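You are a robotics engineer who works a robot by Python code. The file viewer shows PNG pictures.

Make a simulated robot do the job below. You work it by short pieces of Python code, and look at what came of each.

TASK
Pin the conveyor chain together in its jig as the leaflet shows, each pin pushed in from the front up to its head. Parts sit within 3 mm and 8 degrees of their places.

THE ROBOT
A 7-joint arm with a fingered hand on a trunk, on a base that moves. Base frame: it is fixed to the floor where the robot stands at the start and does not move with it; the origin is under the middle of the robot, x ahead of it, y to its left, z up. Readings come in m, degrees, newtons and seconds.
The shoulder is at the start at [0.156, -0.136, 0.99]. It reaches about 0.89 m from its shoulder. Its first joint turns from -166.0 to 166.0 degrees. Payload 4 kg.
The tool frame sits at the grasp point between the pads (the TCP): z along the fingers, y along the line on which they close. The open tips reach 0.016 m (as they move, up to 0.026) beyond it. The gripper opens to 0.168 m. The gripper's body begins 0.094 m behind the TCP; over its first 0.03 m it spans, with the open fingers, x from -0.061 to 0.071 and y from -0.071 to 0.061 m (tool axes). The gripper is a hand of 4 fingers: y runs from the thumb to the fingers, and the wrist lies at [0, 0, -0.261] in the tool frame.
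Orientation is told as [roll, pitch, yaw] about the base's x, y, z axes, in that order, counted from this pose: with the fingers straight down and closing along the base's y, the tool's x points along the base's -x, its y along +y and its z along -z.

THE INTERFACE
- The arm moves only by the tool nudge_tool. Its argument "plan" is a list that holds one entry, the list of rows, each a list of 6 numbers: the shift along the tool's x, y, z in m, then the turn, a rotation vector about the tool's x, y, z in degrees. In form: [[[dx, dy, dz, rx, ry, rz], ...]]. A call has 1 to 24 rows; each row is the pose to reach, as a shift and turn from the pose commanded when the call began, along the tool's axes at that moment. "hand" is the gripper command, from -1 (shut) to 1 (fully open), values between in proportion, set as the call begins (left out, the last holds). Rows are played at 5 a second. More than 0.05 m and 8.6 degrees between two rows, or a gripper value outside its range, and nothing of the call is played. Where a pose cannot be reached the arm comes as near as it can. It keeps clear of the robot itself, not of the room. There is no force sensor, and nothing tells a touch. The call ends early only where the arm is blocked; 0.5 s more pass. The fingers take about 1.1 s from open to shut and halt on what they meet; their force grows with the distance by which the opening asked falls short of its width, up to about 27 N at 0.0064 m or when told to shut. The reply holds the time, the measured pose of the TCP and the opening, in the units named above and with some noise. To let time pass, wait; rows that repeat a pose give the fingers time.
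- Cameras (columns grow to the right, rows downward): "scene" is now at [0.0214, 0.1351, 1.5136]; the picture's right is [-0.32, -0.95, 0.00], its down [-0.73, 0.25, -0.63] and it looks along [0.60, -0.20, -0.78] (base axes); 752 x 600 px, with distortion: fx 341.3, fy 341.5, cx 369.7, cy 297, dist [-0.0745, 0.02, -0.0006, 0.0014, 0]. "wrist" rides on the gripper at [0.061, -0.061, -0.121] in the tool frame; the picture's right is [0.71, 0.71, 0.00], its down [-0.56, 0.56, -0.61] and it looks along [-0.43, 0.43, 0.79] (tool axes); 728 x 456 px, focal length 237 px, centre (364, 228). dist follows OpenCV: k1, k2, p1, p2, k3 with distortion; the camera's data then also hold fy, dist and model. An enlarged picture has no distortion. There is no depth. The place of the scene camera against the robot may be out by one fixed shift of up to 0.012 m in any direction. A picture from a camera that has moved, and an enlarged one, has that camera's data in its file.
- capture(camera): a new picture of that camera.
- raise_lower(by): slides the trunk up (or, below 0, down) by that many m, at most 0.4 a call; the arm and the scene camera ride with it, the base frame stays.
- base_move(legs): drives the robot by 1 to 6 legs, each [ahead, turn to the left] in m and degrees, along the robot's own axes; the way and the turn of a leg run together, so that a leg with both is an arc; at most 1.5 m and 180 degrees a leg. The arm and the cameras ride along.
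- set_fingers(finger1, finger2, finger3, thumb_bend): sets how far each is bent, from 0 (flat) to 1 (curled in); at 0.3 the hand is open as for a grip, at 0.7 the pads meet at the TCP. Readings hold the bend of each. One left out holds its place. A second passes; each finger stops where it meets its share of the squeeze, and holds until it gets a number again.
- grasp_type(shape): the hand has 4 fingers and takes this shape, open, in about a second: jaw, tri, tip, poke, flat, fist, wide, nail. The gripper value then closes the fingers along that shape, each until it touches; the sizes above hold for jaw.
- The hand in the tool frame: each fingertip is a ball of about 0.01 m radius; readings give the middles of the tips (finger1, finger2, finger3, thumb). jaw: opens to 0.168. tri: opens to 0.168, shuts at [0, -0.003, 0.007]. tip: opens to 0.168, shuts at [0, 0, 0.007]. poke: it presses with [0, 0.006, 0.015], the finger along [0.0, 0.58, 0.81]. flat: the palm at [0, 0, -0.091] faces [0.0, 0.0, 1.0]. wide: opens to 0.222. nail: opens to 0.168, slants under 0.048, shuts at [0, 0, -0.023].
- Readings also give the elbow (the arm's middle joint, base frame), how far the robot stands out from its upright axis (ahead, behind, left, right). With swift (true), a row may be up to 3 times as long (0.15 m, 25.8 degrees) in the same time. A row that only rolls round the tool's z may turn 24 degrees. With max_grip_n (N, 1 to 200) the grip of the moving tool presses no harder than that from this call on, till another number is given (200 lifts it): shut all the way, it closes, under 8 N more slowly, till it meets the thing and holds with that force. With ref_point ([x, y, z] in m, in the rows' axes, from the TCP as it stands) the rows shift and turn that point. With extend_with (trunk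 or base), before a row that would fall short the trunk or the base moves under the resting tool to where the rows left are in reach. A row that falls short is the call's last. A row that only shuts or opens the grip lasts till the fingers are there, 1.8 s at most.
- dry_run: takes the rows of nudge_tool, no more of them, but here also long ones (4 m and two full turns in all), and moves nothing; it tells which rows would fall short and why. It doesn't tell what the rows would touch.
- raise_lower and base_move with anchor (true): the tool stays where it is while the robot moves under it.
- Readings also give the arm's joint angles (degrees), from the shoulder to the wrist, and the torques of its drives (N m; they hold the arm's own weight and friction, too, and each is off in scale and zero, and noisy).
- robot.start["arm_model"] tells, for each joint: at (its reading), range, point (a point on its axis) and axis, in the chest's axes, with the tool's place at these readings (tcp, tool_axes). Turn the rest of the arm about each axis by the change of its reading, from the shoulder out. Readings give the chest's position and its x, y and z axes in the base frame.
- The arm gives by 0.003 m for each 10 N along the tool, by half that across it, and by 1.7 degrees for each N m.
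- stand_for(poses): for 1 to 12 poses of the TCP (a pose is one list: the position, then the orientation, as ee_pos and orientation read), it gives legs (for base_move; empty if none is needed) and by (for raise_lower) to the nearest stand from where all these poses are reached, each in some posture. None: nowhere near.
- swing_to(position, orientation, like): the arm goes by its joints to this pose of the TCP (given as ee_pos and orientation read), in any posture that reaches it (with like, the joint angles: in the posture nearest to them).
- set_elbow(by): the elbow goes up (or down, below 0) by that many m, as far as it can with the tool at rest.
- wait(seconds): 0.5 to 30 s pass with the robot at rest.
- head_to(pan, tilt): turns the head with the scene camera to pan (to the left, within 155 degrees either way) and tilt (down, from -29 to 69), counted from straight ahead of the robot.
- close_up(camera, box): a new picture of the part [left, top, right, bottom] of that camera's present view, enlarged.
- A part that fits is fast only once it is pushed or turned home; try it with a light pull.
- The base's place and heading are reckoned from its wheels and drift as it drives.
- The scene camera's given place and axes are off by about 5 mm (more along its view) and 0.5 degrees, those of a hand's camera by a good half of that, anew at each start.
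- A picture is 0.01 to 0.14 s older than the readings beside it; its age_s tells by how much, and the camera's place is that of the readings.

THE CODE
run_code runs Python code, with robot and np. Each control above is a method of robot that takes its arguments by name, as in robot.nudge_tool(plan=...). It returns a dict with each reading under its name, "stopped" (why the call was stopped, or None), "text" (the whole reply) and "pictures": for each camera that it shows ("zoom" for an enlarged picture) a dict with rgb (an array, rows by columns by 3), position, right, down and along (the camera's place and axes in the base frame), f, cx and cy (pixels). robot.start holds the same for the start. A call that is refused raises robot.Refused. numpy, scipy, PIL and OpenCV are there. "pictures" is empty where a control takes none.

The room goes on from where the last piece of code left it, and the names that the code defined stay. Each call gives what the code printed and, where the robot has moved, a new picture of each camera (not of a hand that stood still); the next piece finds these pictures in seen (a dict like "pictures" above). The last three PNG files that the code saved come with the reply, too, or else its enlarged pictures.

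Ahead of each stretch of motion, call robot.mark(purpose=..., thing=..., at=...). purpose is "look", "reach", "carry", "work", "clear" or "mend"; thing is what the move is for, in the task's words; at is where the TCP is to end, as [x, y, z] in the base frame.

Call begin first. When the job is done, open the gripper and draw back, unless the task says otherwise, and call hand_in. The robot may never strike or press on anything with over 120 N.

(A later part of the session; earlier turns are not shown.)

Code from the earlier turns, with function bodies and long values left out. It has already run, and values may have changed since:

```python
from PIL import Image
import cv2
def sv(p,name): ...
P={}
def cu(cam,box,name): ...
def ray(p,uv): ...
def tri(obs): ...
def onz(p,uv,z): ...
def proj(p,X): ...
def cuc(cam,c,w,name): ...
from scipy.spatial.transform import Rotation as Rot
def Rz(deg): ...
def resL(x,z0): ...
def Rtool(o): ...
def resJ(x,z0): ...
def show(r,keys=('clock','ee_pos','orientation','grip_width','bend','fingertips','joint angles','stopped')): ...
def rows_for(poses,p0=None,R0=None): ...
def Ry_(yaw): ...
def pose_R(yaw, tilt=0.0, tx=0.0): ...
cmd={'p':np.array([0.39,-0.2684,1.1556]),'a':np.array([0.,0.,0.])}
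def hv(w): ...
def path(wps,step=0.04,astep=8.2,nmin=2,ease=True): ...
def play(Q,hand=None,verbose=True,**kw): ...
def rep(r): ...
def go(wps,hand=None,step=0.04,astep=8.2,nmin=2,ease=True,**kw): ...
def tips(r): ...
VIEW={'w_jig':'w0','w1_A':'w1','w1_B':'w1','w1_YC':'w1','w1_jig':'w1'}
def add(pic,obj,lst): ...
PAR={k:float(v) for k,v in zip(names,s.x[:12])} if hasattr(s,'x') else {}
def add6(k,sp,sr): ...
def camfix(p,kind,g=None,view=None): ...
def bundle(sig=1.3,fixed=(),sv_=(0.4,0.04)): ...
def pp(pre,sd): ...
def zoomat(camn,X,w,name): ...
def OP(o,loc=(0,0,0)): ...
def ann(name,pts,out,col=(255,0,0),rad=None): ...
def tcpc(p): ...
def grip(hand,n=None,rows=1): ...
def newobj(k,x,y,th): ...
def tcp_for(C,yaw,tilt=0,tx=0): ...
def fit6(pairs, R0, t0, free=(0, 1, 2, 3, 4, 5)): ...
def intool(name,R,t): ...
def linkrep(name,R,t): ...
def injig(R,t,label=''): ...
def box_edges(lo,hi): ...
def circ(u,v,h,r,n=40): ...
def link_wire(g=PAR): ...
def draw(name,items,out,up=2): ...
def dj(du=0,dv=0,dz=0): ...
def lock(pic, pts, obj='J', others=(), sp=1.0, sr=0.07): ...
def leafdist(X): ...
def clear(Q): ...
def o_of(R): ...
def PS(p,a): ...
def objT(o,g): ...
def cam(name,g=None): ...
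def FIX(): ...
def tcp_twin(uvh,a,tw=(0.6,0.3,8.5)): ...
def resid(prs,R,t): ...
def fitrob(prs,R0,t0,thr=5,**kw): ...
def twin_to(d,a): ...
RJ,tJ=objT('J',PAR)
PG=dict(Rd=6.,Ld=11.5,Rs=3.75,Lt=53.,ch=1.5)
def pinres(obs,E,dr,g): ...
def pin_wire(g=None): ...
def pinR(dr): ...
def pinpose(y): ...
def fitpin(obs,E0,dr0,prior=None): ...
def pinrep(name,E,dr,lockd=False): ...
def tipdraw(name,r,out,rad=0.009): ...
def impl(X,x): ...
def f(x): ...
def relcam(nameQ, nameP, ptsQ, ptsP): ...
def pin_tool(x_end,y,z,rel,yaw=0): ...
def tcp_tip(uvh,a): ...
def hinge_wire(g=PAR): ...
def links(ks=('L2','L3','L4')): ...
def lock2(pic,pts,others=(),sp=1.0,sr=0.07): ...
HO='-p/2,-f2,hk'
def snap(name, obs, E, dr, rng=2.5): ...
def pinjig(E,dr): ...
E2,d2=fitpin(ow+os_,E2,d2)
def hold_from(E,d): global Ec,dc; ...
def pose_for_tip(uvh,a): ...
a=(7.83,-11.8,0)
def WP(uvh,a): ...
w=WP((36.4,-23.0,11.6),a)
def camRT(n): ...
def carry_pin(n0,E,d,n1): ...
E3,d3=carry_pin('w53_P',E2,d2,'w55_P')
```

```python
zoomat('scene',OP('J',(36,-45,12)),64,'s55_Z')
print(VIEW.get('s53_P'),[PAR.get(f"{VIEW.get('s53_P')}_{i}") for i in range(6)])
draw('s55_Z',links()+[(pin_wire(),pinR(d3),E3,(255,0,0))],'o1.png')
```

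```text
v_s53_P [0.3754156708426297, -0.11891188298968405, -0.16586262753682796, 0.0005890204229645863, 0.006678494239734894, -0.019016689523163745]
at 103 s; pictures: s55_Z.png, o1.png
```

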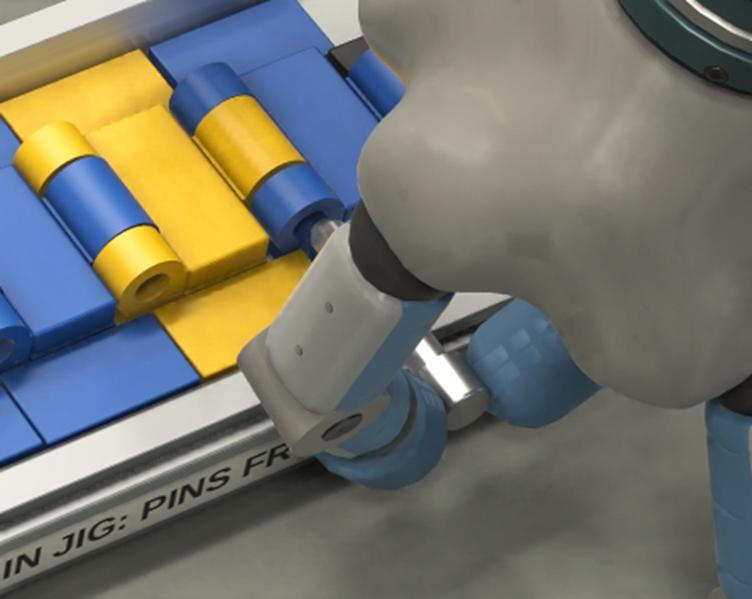

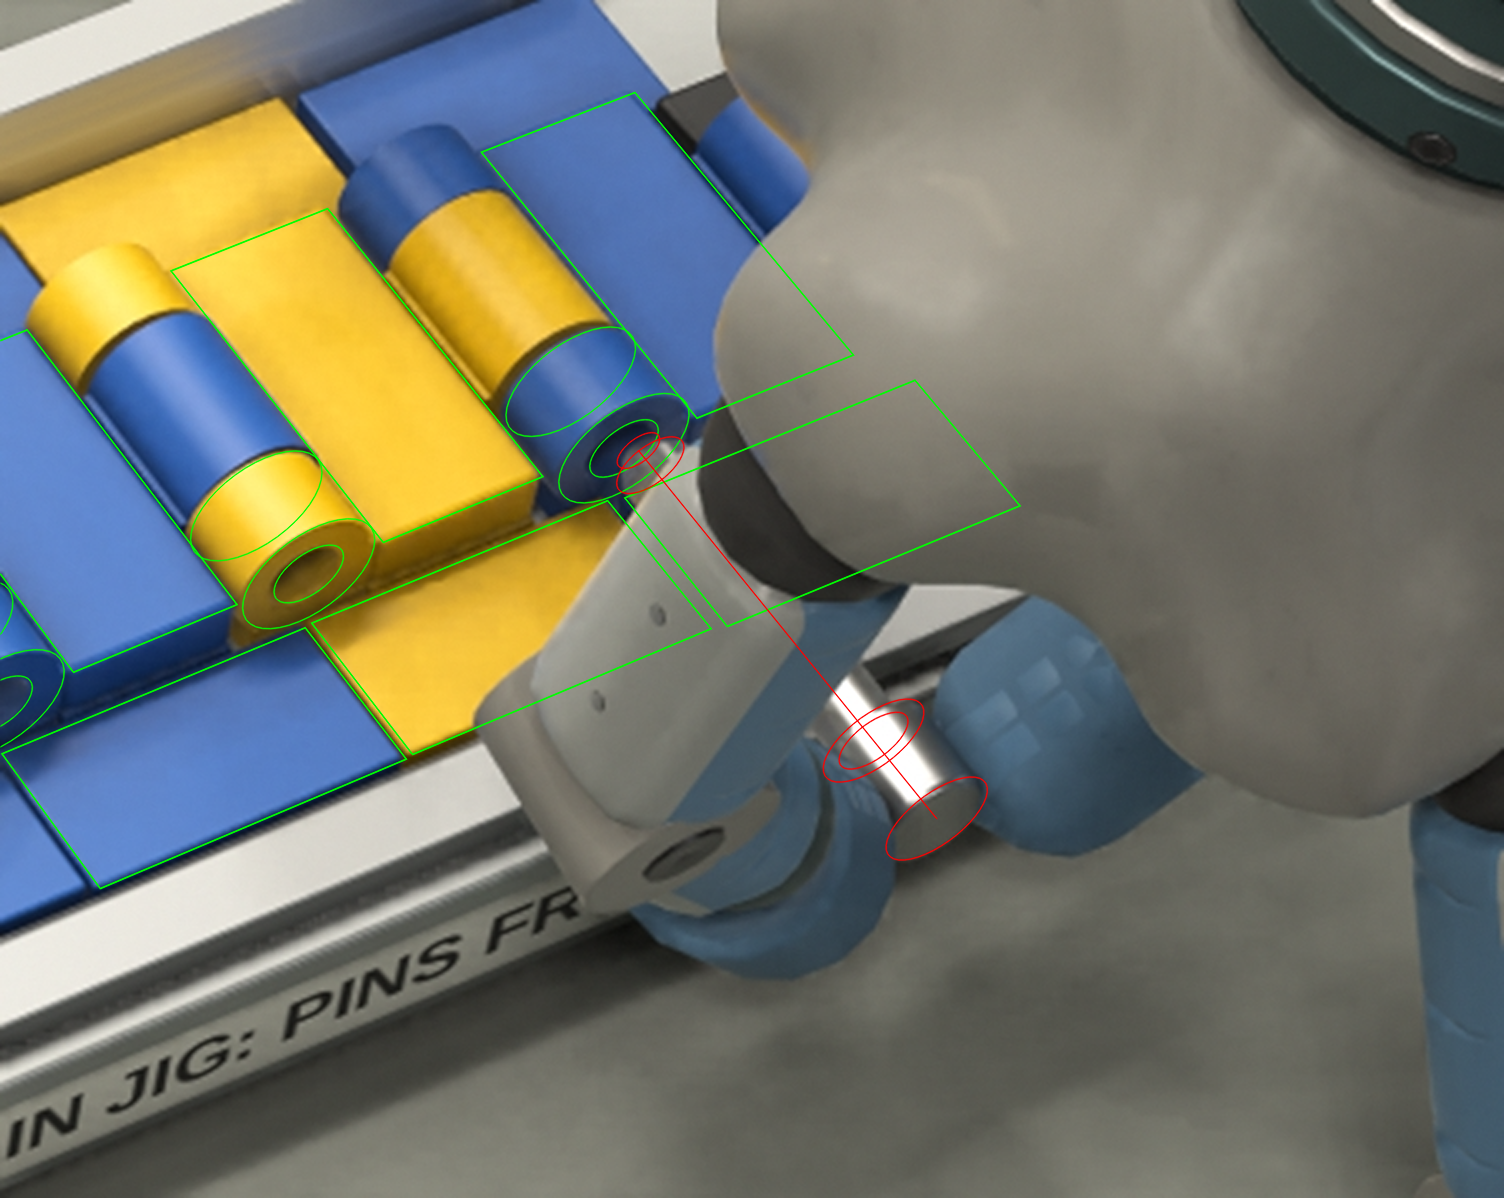

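```python
p0=cmd['p'].copy();a=tuple(cmd['a'])
tgt=p0+dj(-0.4,13.3,-0.8)
robot.mark(purpose='work',thing='first pin into the right hinge',at=[float(x) for x in tgt])
Q=np.array([np.r_[p0+dj(*d),a] for d in [(-0.4,1.2,-0.8),(-0.4,3.5,-0.8),(-0.4,6.5,-0.8),(-0.4,9.5,-0.8),(-0.4,12,-0.8),(-0.4,13.3,-0.8)]])
r=play(Q)
print(r.keys());print([v for k,v in r.items() if 'torq' in k])
cu('wrist',[280,185,402,262],'w56_P')
cu('wrist',[280,228,402,305],'w56_J')
zoomat('scene',OP('J',(36,-45,12)),64,'s56_Z')
```

```text
t 104.1 pos [0.5901, -0.2004, 0.8867] ori [-0.2, -11.8, 7.9] err mm [-1.1 -1.5 -2. ] err deg [-0.19 -0.03  0.03] w 0.0087
  tips [0.0004, 0.0128, 0.0065] [-0.0001, -0.0137, 0.0069] q [99.0, -91.2, 16.5, 115.7, -3.8, 36.4, -103.2] chest z 1.0685
dict_keys(['stopped', 'text', 'clock', 'ee_pos', 'orientation', 'grip_width', 'shape', 'bend', 'fingertips', 'joint angles', 'joint torques', 'elbow', "joints allow a turn about the tool's z of", 'trunk travel left (down, up)', 'robot x, y, heading', 'stands out', 'chest position', 'chest axes', 'head pan, tilt', 'pictures'])
[[-0.45, -0.12, -11.91, -5.55, -0.05, -0.76, -0.03]]
at 104 s; pictures: scene, wrist, w56_P.png, w56_J.png, s56_Z.png
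```

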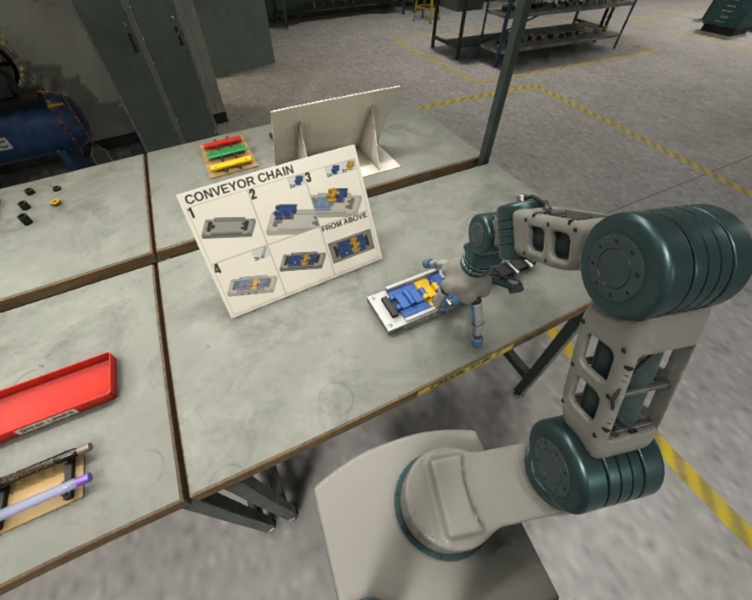

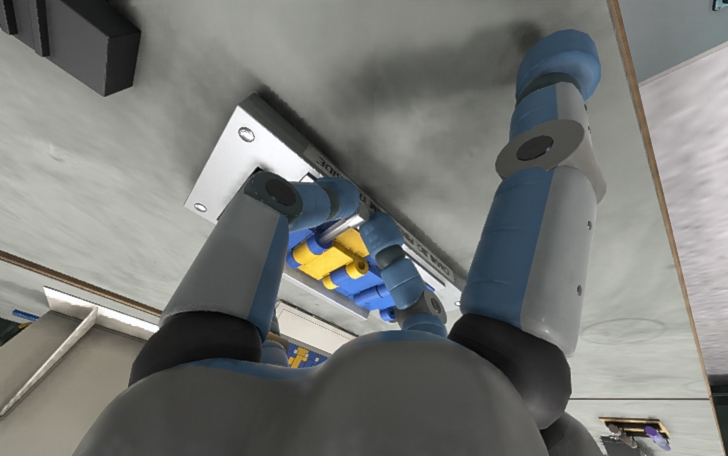

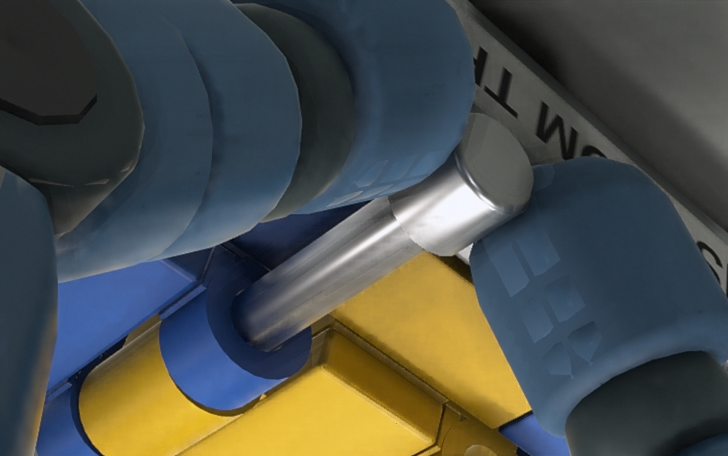

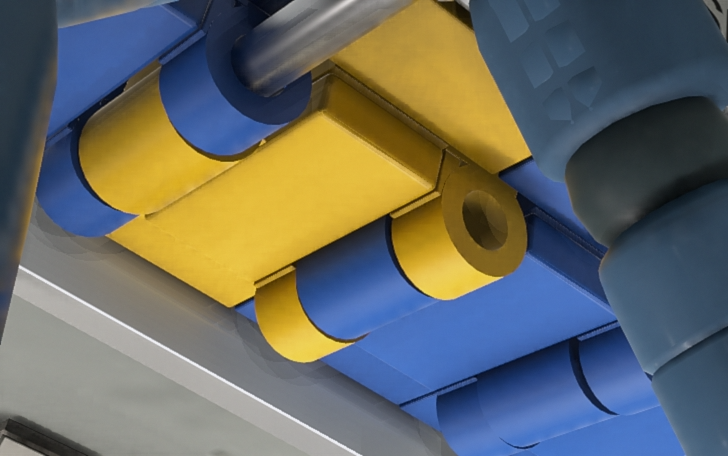

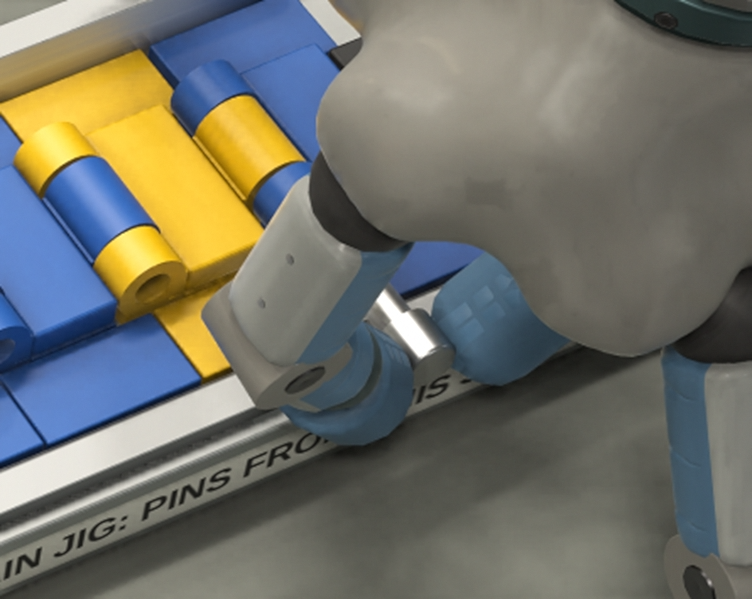

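```python
lock2('w56_J',[((485.5,219.5),'L3',HO)],others=('w56_P',))
E4,d4=carry_pin('w53_P',E2,d2,'w56_P')
pinjig(E4,d4)
draw('w56_J',links()+[(pin_wire(),pinR(d4),E4,(255,0,0))],'o1.png')
draw('s56_Z',links()+[(pin_wire(),pinR(d4),E4,(255,0,0))],'o2.png')
tp,Rt=tcpc(P['w56_P']);tp=tp+np.array([PAR[f"{VIEW['w56_P']}_{i}"] for i in range(3)])/1000
print('tips mid in jig',(RJ.T@(tp+Rt@[0,0,0.0068]-tJ)*1000).round(2),'cmd tips mid',(RJ.T@(cmd['p']+cmd['R']@[0,0,0.0068]-tJ)*1000).round(2))
print((tips(r)-tJ)@RJ*1000, r['bend'])
```

```text
lock w56_J [ 0.76 -0.92 -0.15 -0.01 -0.   -0.01] rms 0.04
  in jig: end [ 38.03 -63.25  11.55] tip [ 37.79 -10.04  11.53] yaw(to +u) -0.27 pitch up -0.02
tips mid in jig [ 37.96 -60.37  10.01] cmd tips mid [ 36.57 -59.02  10.42]
[[  39.1587 -168.7058   -5.6277]
 [  25.1597  -60.7509    8.6043]
 [  37.7937   48.7965   42.2591]
 [  51.6602  -60.1673    8.4056]] [0.18, 0.68, 0.14, 0.68]
at 104 s; pictures: o1.png, o2.png
```

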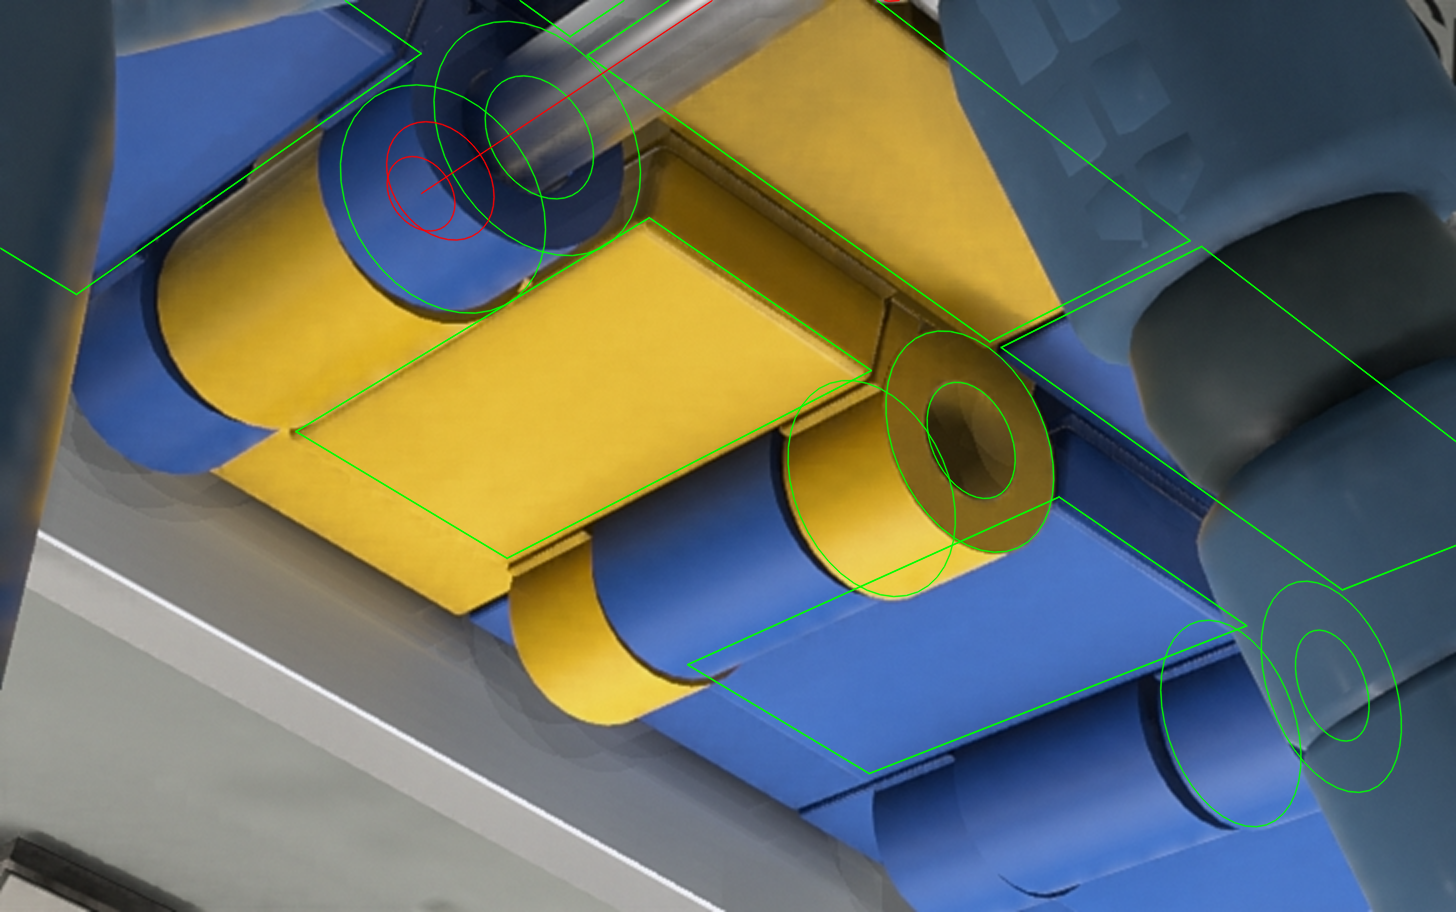

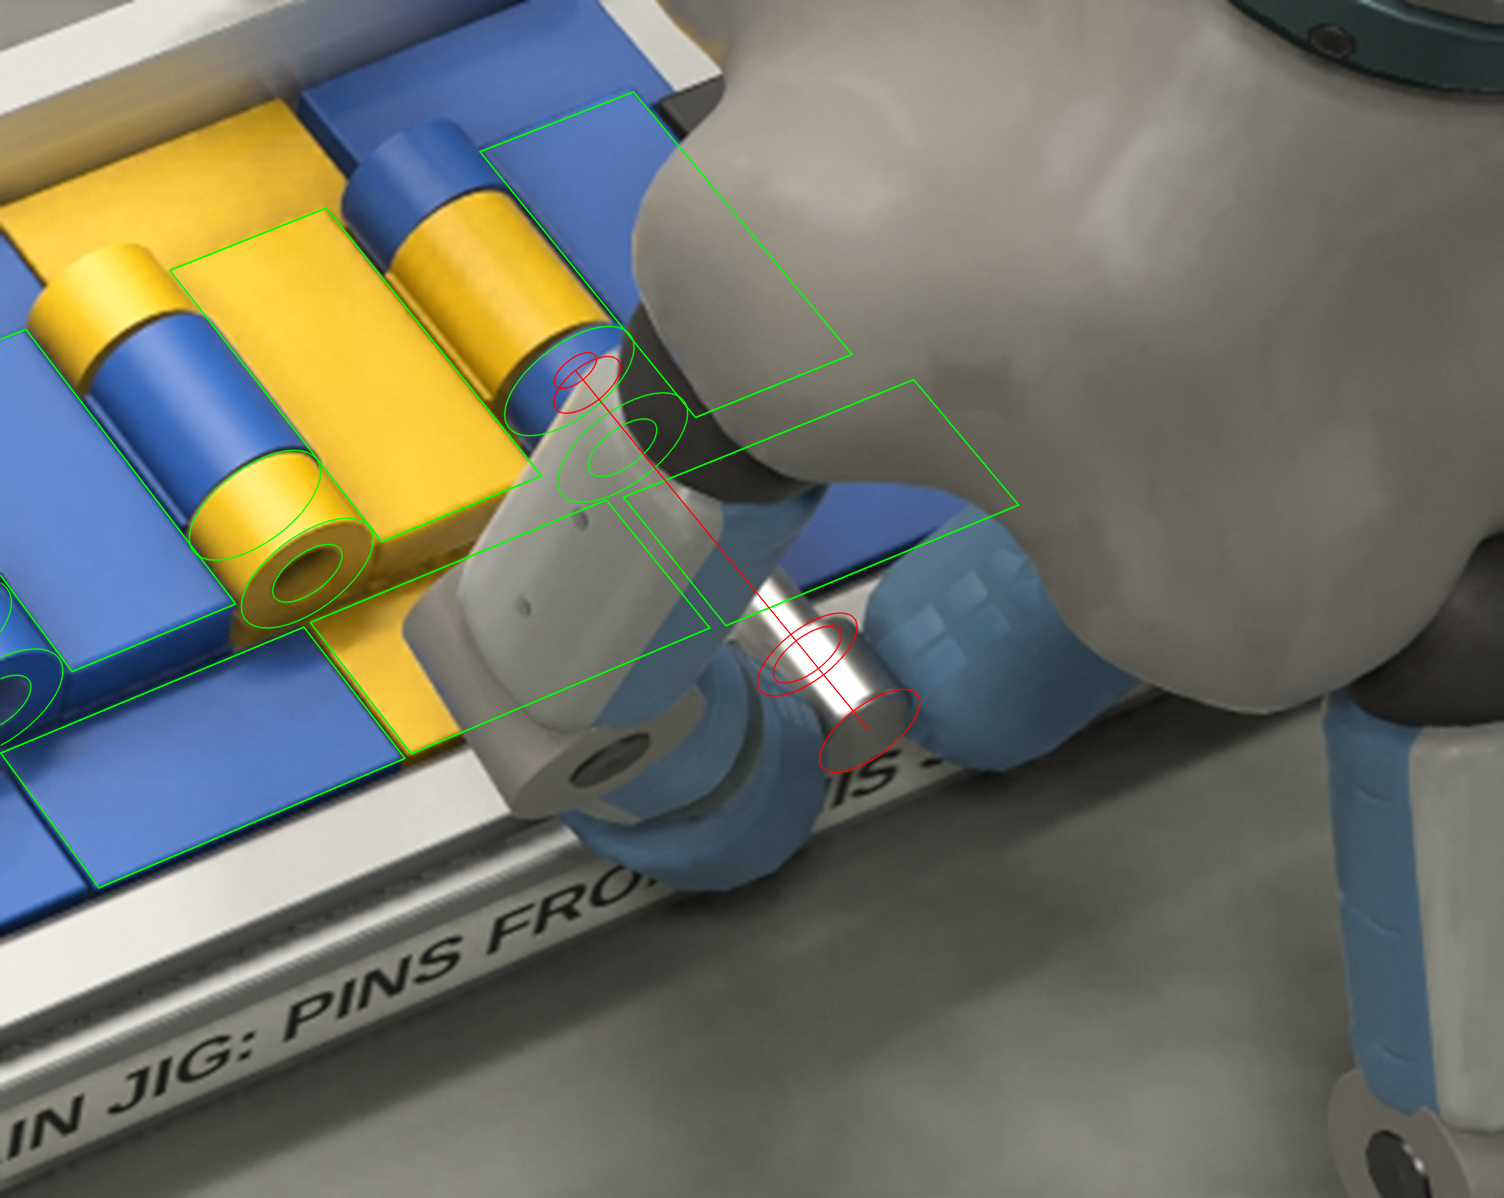

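```python
p0=cmd['p'].copy()
Q=np.array([np.r_[p0+dj(*d),a] for d in [(-1.5,0,0.0),(-1.6,1.3,0.2),(-1.6,2.6,0.3)]])
r=play(Q)
print(r['joint torques'])
cu('wrist',[280,185,402,262],'w57_P')
cu('wrist',[280,228,402,305],'w57_J')
zoomat('scene',OP('J',(36,-45,12)),64,'s57_Z')
```

```text
t 105.2 pos [0.5891, -0.1969, 0.8875] ori [0.0, -11.4, 7.8] err mm [-4.4  0.  -1.5] err deg [-0.05  0.4  -0.03] w 0.0087
  tips [-0.0001, 0.0133, 0.0059] [-0.0001, -0.0137, 0.0069] q [98.5, -91.2, 16.6, 115.6, -3.6, 36.9, -102.7] chest z 1.068
[-2.11, -0.53, -13.34, -8.47, -0.66, -2.14, -0.06]
at 105 s; pictures: scene, wrist, w57_P.png, w57_J.png, s57_Z.png
```

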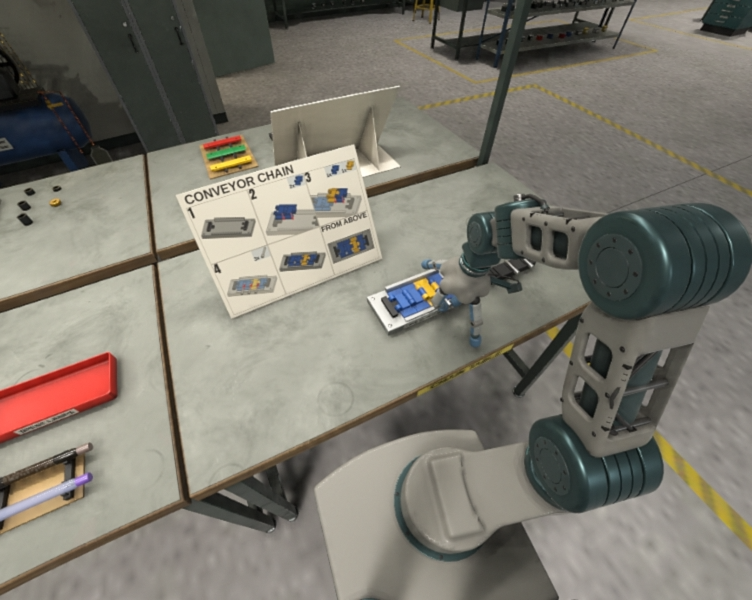

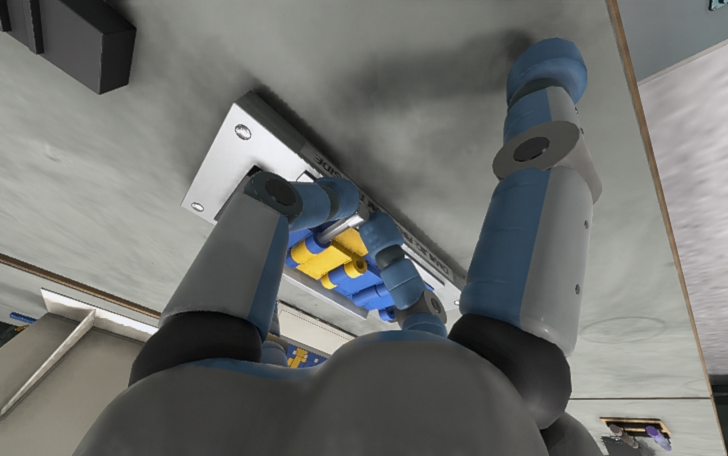

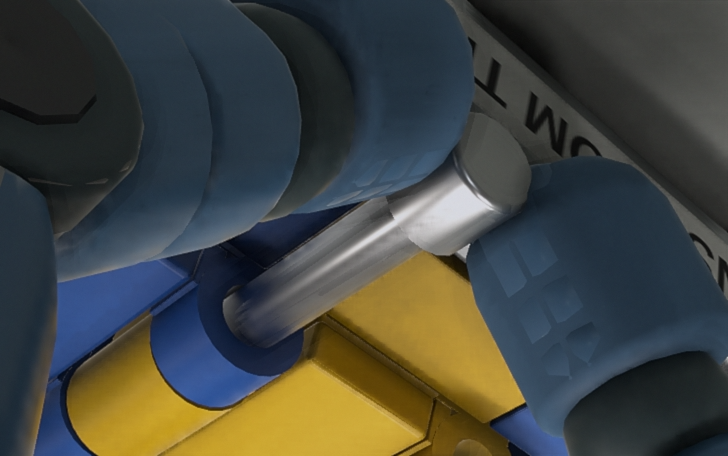

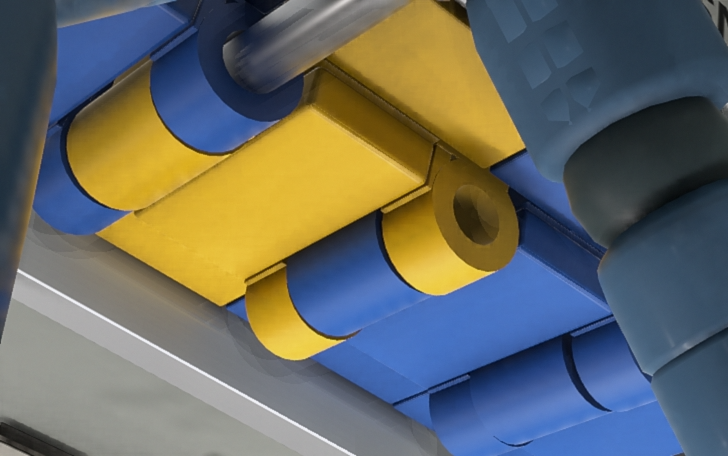

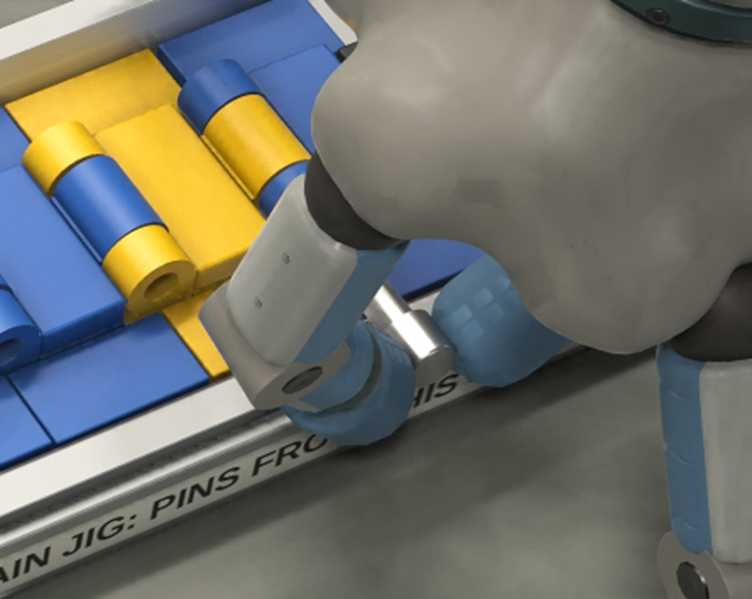

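```python
lock2('w57_J',[((476,215),'L3',HO)],others=('w57_P',))
E4,d4=carry_pin('w53_P',E2,d2,'w57_P')
pinjig(E4,d4)
draw('w57_J',links()+[(pin_wire(),pinR(d4),E4,(255,0,0))],'o1.png')
draw('s57_Z',links()+[(pin_wire(),pinR(d4),E4,(255,0,0))],'o2.png')
def tipsmid(n):
    tp,Rt=tcpc(P[n]);tp=tp+np.array([PAR[f"{VIEW[n]}_{i}"] for i in range(3)])/1000
    print('tips mid in jig',(RJ.T@(tp+Rt@[0,0,0.0068]-tJ)*1000).round(2),'cmd tips mid',(RJ.T@(cmd['p']+cmd['R']@[0,0,0.0068]-tJ)*1000).round(2))
tipsmid('w57_P')
AM=robot.start['arm_model'];print(AM)
print(r['chest position'],r['chest axes'])
```

```text
lock w57_J [ 0.58 -0.26  0.28  0.   -0.01 -0.01] rms 0.06
  in jig: end [ 36.16 -63.45  11.66] tip [ 36.12 -10.23  11.23] yaw(to +u) -0.05 pitch up -0.47
tips mid in jig [ 36.13 -60.58  10.09] cmd tips mid [ 34.97 -56.42  10.72]
{'at': [54.8, -25.49, -9.38, 90.18, -0.02, 99.2, -119.29], 'range': [[-164.0, 164.0], [-135.0, 135.0], [-84.0, 118.0], [2.0, 147.0], [-84.0, 84.0], [-115.0, 115.0], [-172.0, 172.0]], 'point': [[0.06, 0.0, -0.1597], [0.1557, -0.1356, -0.0797], [0.1557, -0.1356, 0.0001], [0.1493, -0.132, 0.2647], [0.3264, -0.2314, 0.334], [0.3909, -0.2676, 0.346], [0.3909, -0.2676, 0.276]], 'axis': [[0.0, 0.0, -1.0], [0.0, 0.0, -1.0], [0.4896, 0.8719, 0.0], [0.4896, 0.8719, 0.0], [0.1394, -0.0783, -0.9871], [0.4892, 0.8722, -0.0001], [-0.0001, -0.0001, -1.0]], 'slides': [False, False, False, False, False, False, False], 'tcp': [0.3909, -0.2676, 0.0852], 'tool_axes': [[-1.0, 0.0, 0.0001], [0.0, 1.0, -0.0001], [-0.0001, -0.0001, -1.0]]}
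[0.1601, 0.0001, 1.068] [[1.0, -0.002, 0.0006], [0.002, 1.0, 0.0002], [-0.0006, -0.0002, 1.0]]
at 105 s; pictures: o1.png, o2.png
```

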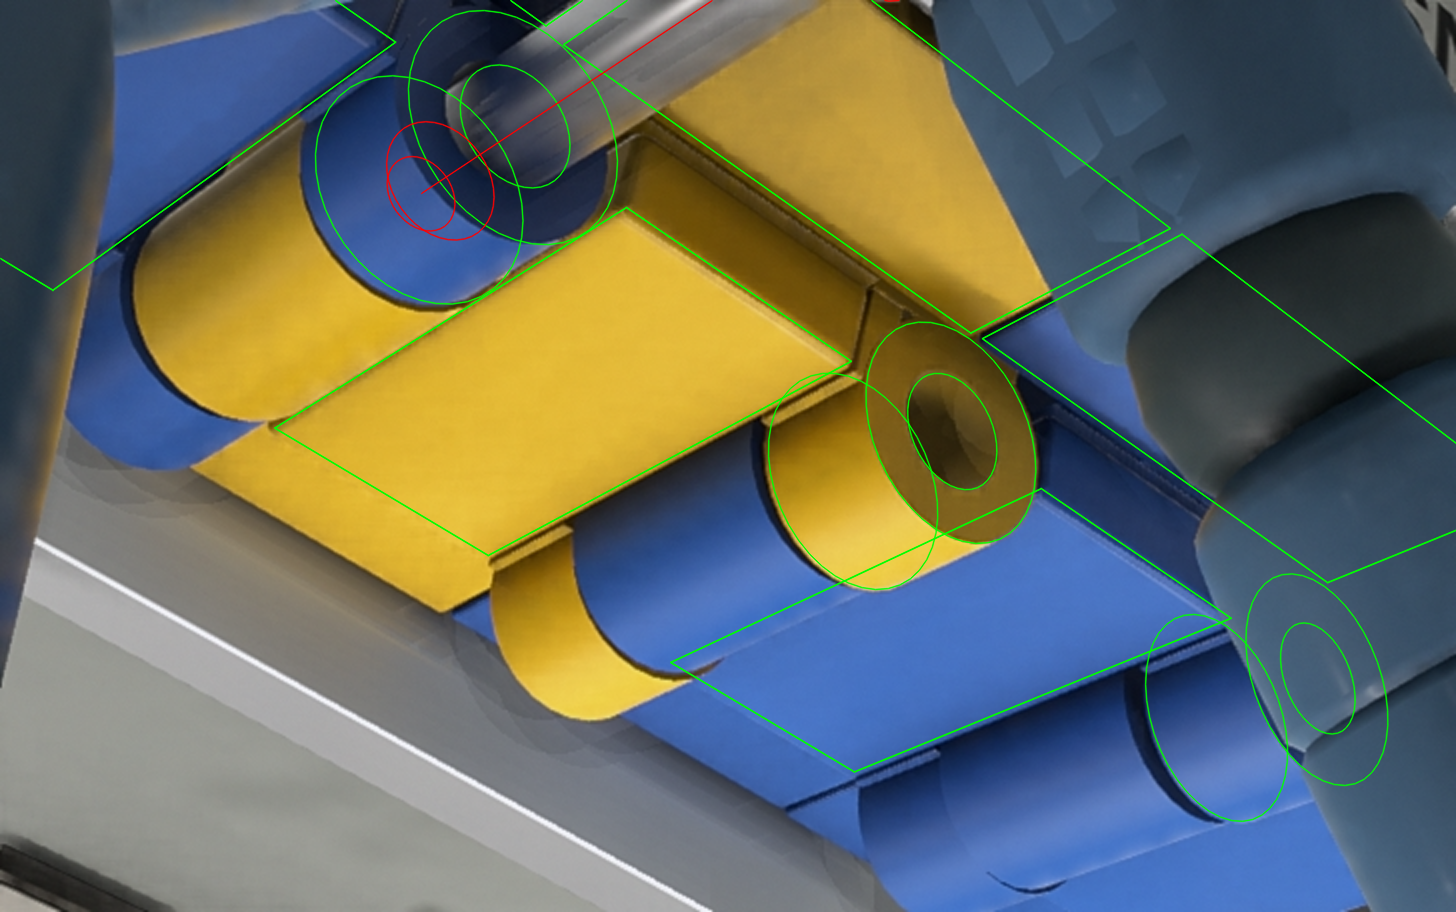

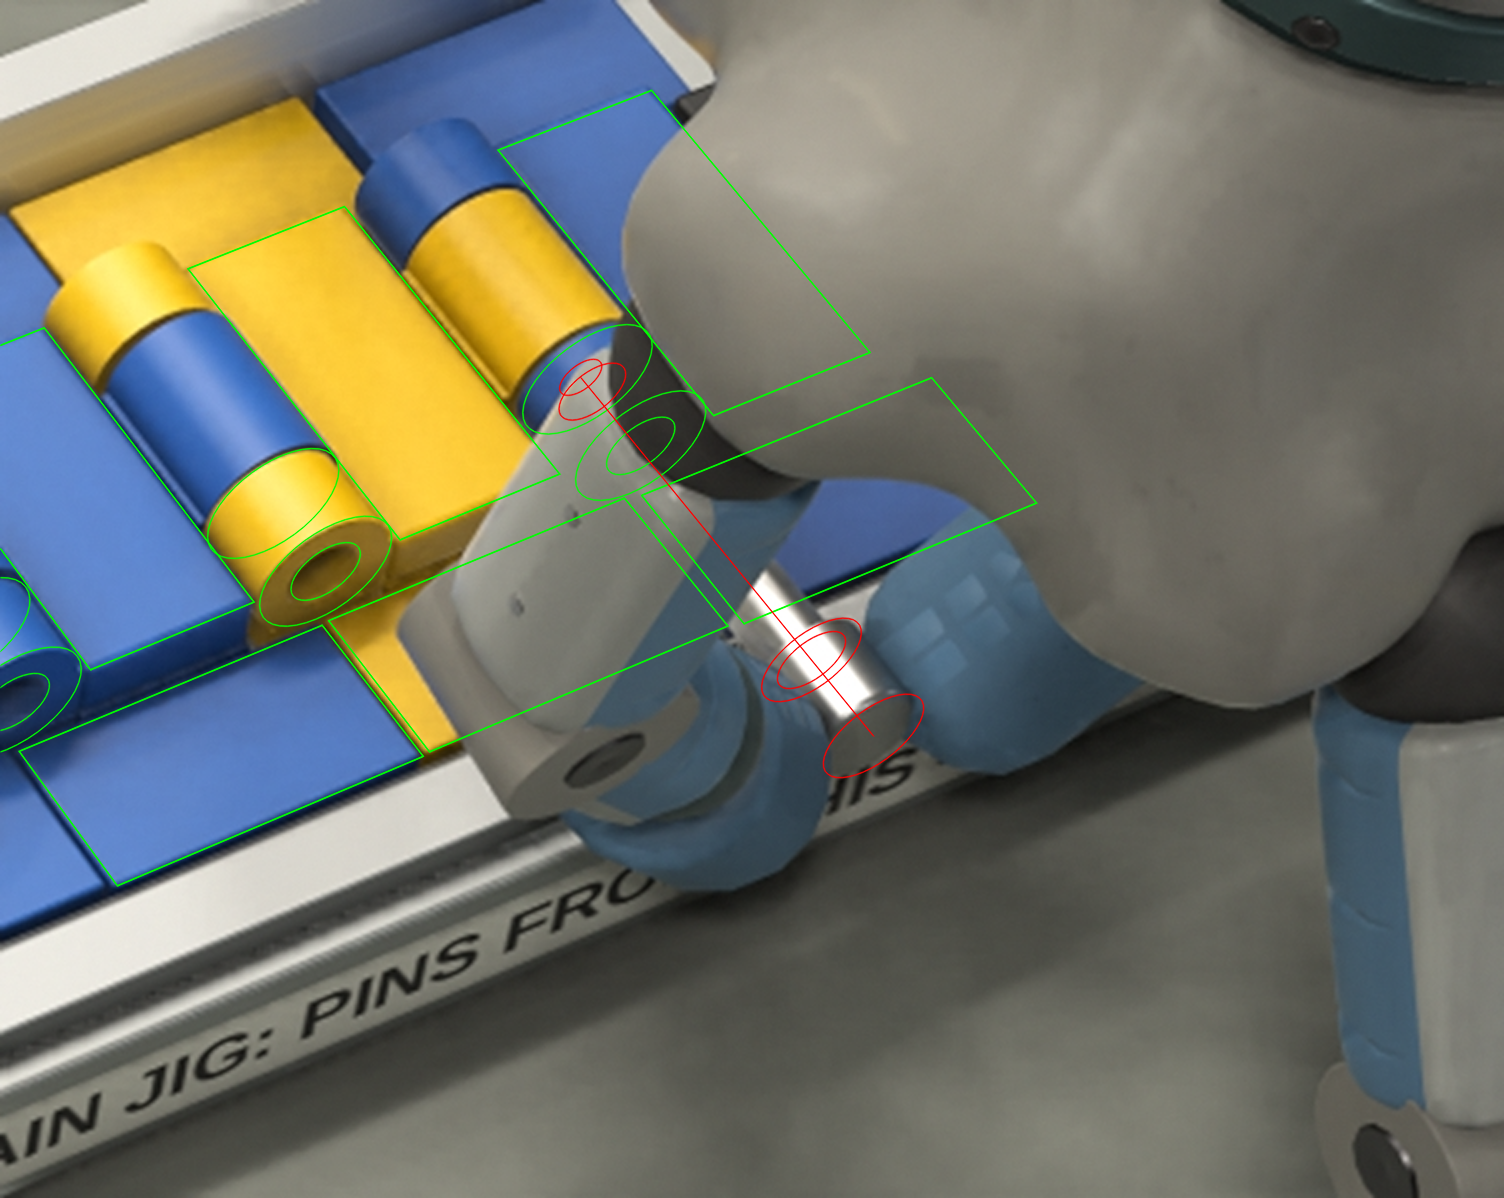

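```python
def jac(r):
    q=np.array(r['joint angles'])-np.array(AM['at']);R=np.eye(3);t=np.zeros(3);ax=[];pt=[]
    for i in range(7):
        a_=R@np.array(AM['axis'][i]);p_=R@np.array(AM['point'][i])+t;ax.append(a_);pt.append(p_)
        Ri=Rot.from_rotvec(a_/np.linalg.norm(a_)*np.radians(q[i])).as_matrix();R=Ri@R;t=Ri@(t-p_)+p_
    X=R@np.array(AM['tcp'])+t
    return np.array([np.r_[np.cross(a_,X-p_),a_] for a_,p_ in zip(ax,pt)])
def force(r,tau0):
    J=jac(r);d=np.array(r['joint torques'])-np.array(tau0)
    w=1/np.array([1,1,1,0.7,0.3,0.3,0.2])
    F,*_=np.linalg.lstsq(J[:,:3]*w[:,None],d*w,rcond=None)
    print('force by hand on world (u,v,h)',(RJ.T@F).round(1),'resid',(d-J[:,:3]@F).round(2));return RJ.T@F
print((jac(r)[:,:3]@RJ).round(3))
tau56=[-0.45,-0.12,-11.91,-5.55,-0.05,-0.76,-0.03]
force(r,tau56)
for i in range(3):
    rr=robot.capture(camera='wrist');print(rr.get('joint torques'),rr.get('ee_pos'))
cu('wrist',[330,170,400,214],'w57_T')
zoomat('scene',OP('J',(36,-58,5)),40,'s57_T')
```

```text
[[ 0.339 -0.245  0.   ]
 [ 0.386 -0.086  0.   ]
 [-0.047 -0.174 -0.395]
 [-0.11  -0.407 -0.285]
 [ 0.277 -0.061 -0.012]
 [-0.057 -0.25  -0.05 ]
 [ 0.     0.     0.   ]]
force by hand on world (u,v,h) [-0.8  5.5  1.9] resid [-0.05  0.36  0.25 -0.21 -0.04  0.05 -0.03]
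None None
None None
None None
at 105 s; pictures: w57_T.png, s57_T.png
```

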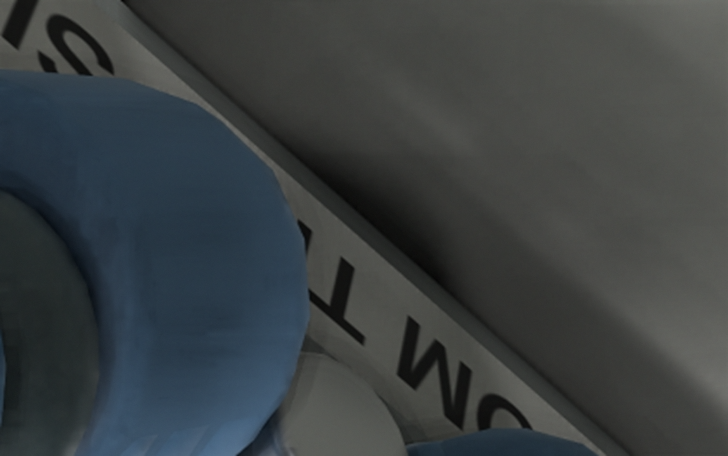

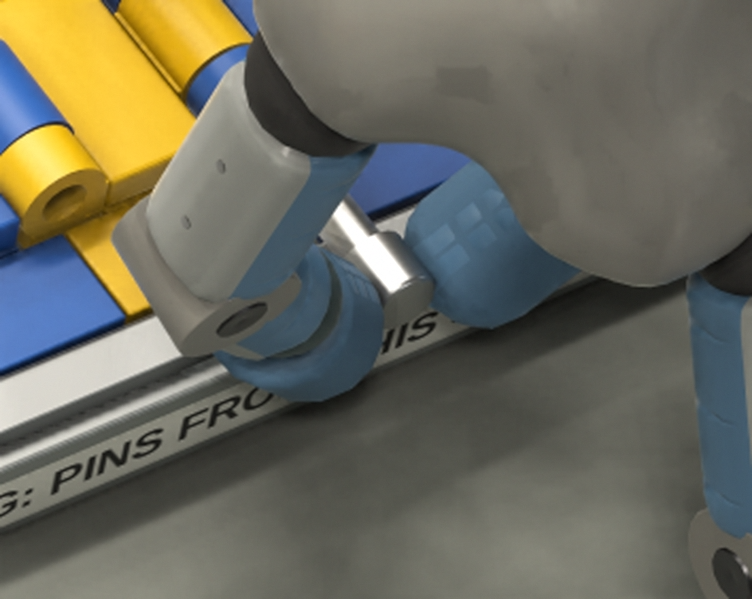

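```python
def ortho(name,h,ur=(-45,65),vr=(-70,55),s=6):
    us=np.arange(ur[0],ur[1],1/s);vs=np.arange(vr[1],vr[0],-1/s);U,V=np.meshgrid(us,vs)
    X=np.stack([U,V,np.full_like(U,h)],-1).reshape(-1,3)@RJ.T/1000+tJ
    uv=proj(cam(name),X).reshape(*U.shape,2).astype(np.float32)
    return cv2.remap(P[name]['rgb'],uv[...,0],uv[...,1],cv2.INTER_CUBIC)
ims=[ortho(n,4) for n in ('s55_Z','s56_Z','s57_Z')]
Image.fromarray(np.hstack(ims)).save('o1.png')
def shift(a,b,box):
    l,t,r_,b_=box;A=a[t:b_,l:r_].astype(np.float32).mean(2);B=b[t:b_,l:r_].astype(np.float32).mean(2)
    W=np.eye(2,3,dtype=np.float32);cv2.findTransformECC(A,B,W,cv2.MOTION_TRANSLATION,(3,200,1e-6),None,5);return (W[:,2]*[1,-1]/6).round(2)
def bx(u0,u1,v0,v1): return (int((u0+45)*6),int((55-v1)*6),int((u1+45)*6),int((55-v0)*6))
for nm,b in dict(L3hole=bx(-8,14,-18,-2),L3back=bx(4,30,30,50),L2=bx(-30,-12,-20,0),text=bx(-40,-10,-69,-55),L2wing=bx(-30,0,-48,-34),L4=bx(42,56,25,50)).items():
    try: print(nm,shift(ims[0],ims[1],b),shift(ims[0],ims[2],b))
    except Exception as e: print(nm,'fail')
```

```text
L3hole [ 0.13 -0.28] [ 0.02 -0.2 ]
L3back [-1.79 -0.26] [-9.17 -0.21]
L2 [ 0.06 -0.24] [-0.15  0.11]
text [ 0.12 -0.28] [ 0.   -0.23]
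L2wing [ 0.12 -0.27] [ 0.01 -0.2 ]
L4 [ 1.16 -0.41] [ 0.51 -0.32]
at 105 s; pictures: o1.png
```

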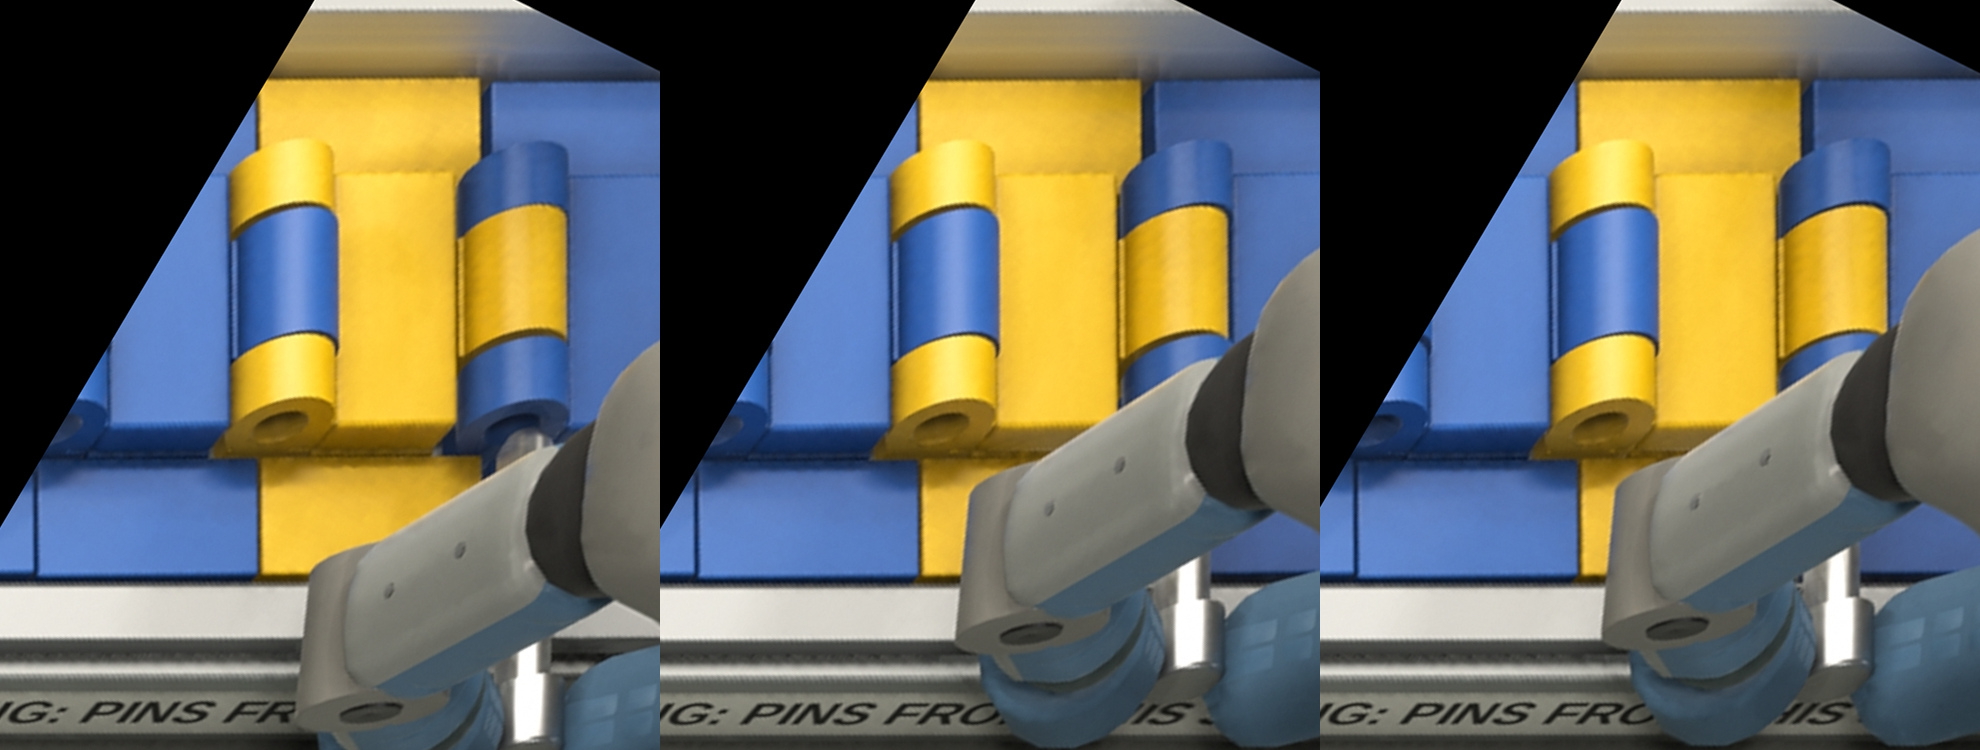

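```python
print(((tips(r)-tJ)@RJ*1000).round(1), r['bend'], r['fingertips'])
print(r['text'][:1500])
zoomat('scene',tips(r)[0],70,'s57_F')
cu('wrist',[470,0,620,94],'w57_F')
```

```text
[[  33.6 -164.8   -5.7]
 [  21.   -60.9   10.1]
 [  34.1   45.5   38.9]
 [  48.   -60.7    9.1]] [0.21, 0.69, 0.17, 0.68] [[0.1048, 0.0007, 0.0009], [-0.0001, 0.0133, 0.0059], [-0.1101, 0.0003, -0.0013], [-0.0001, -0.0137, 0.0069]]
clock: 105.2
ee_pos: [0.5891, -0.1969, 0.8875]
orientation: [0.0, -11.4, 7.8]
grip_width: 0.0087
shape: tip
bend: [0.21, 0.69, 0.17, 0.68]
fingertips: [[0.1048, 0.0007, 0.0009], [-0.0001, 0.0133, 0.0059], [-0.1101, 0.0003, -0.0013], [-0.0001, -0.0137, 0.0069]]
joint angles: [98.5, -91.2, 16.6, 115.6, -3.6, 36.9, -102.7]
joint torques: [-2.11, -0.53, -13.34, -8.47, -0.66, -2.14, -0.06]
elbow: [0.3032, -0.178, 1.3091]
joints allow a turn about the tool's z of: [270.0, -60.0]
trunk travel left (down, up): [-0.553, 0.037]
robot x, y, heading: [0.1623, 0.0006, -0.2]
stands out: [0.55, 0.255, 0.267, 0.292]
chest position: [0.1601, 0.0001, 1.068]
chest axes: [[1.0, -0.002, 0.0006], [0.002, 1.0, 0.0002], [-0.0006, -0.0002, 1.0]]
head pan, tilt: [-18.8, 50.9]
at 105 s; pictures: s57_F.png, w57_F.png
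```

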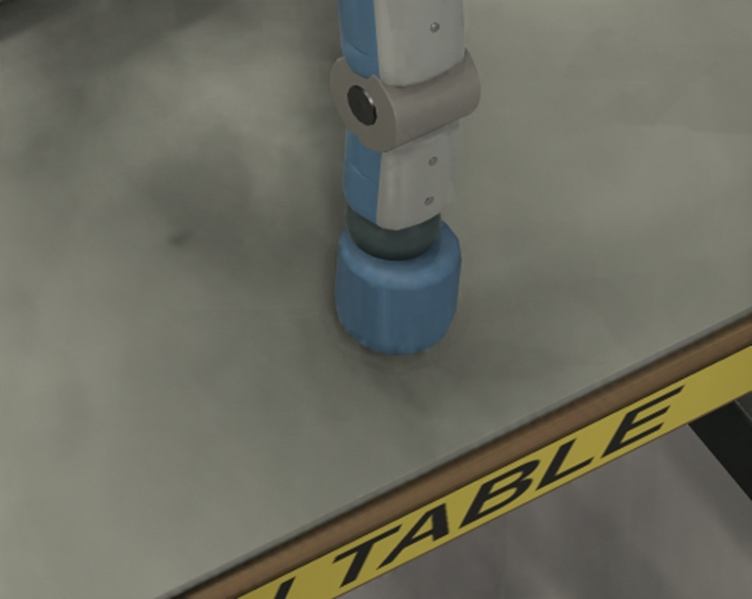

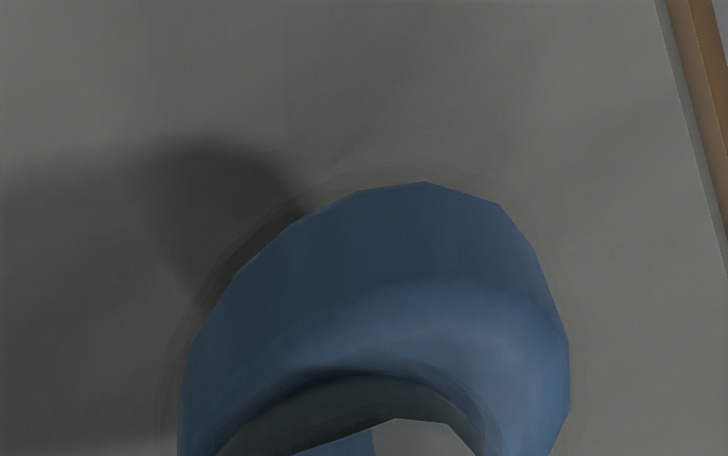

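```python
def CT(uvh,a): return np.r_[OP('J',uvh)-pose_R(*a)@[0,0,0.0068],a]
robot.mark(purpose='reach',thing="first pin's head, to push it",at=[float(x) for x in CT((35.4,-76,15),a)[:3]])
Q=np.array([CT(x,a) for x in [(35.2,-59.8,10.7),(35.4,-60.5,11.2),(35.6,-66,13.2),(35.6,-73,14.7),(35.5,-76,15)]])
r=play(Q,hand=hv(0.024))
tau0=r['joint torques'];print(tau0,r['bend'])
cu('wrist',[280,185,402,262],'w58_P')
cu('wrist',[280,228,402,305],'w58_J')
zoomat('scene',OP('J',(36,-45,12)),64,'s58_Z')
```

```text
t 106.6 pos [0.5727, -0.201, 0.8929] ori [-0.2, -11.9, 7.9] err mm [-1.5 -0.9 -0.4] err deg [-0.18 -0.13  0.03] w 0.0252
  tips [0.0003, 0.0218, 0.0076] [-0.0002, -0.0219, 0.0058] q [100.6, -92.1, 13.8, 118.6, -4.0, 36.2, -103.8] chest z 1.0676
[-0.19, 0.46, -10.69, -5.59, -0.12, -0.28, -0.05] [0.05, 0.64, 0.05, 0.64]
at 107 s; pictures: scene, wrist, w58_P.png, w58_J.png, s58_Z.png
```

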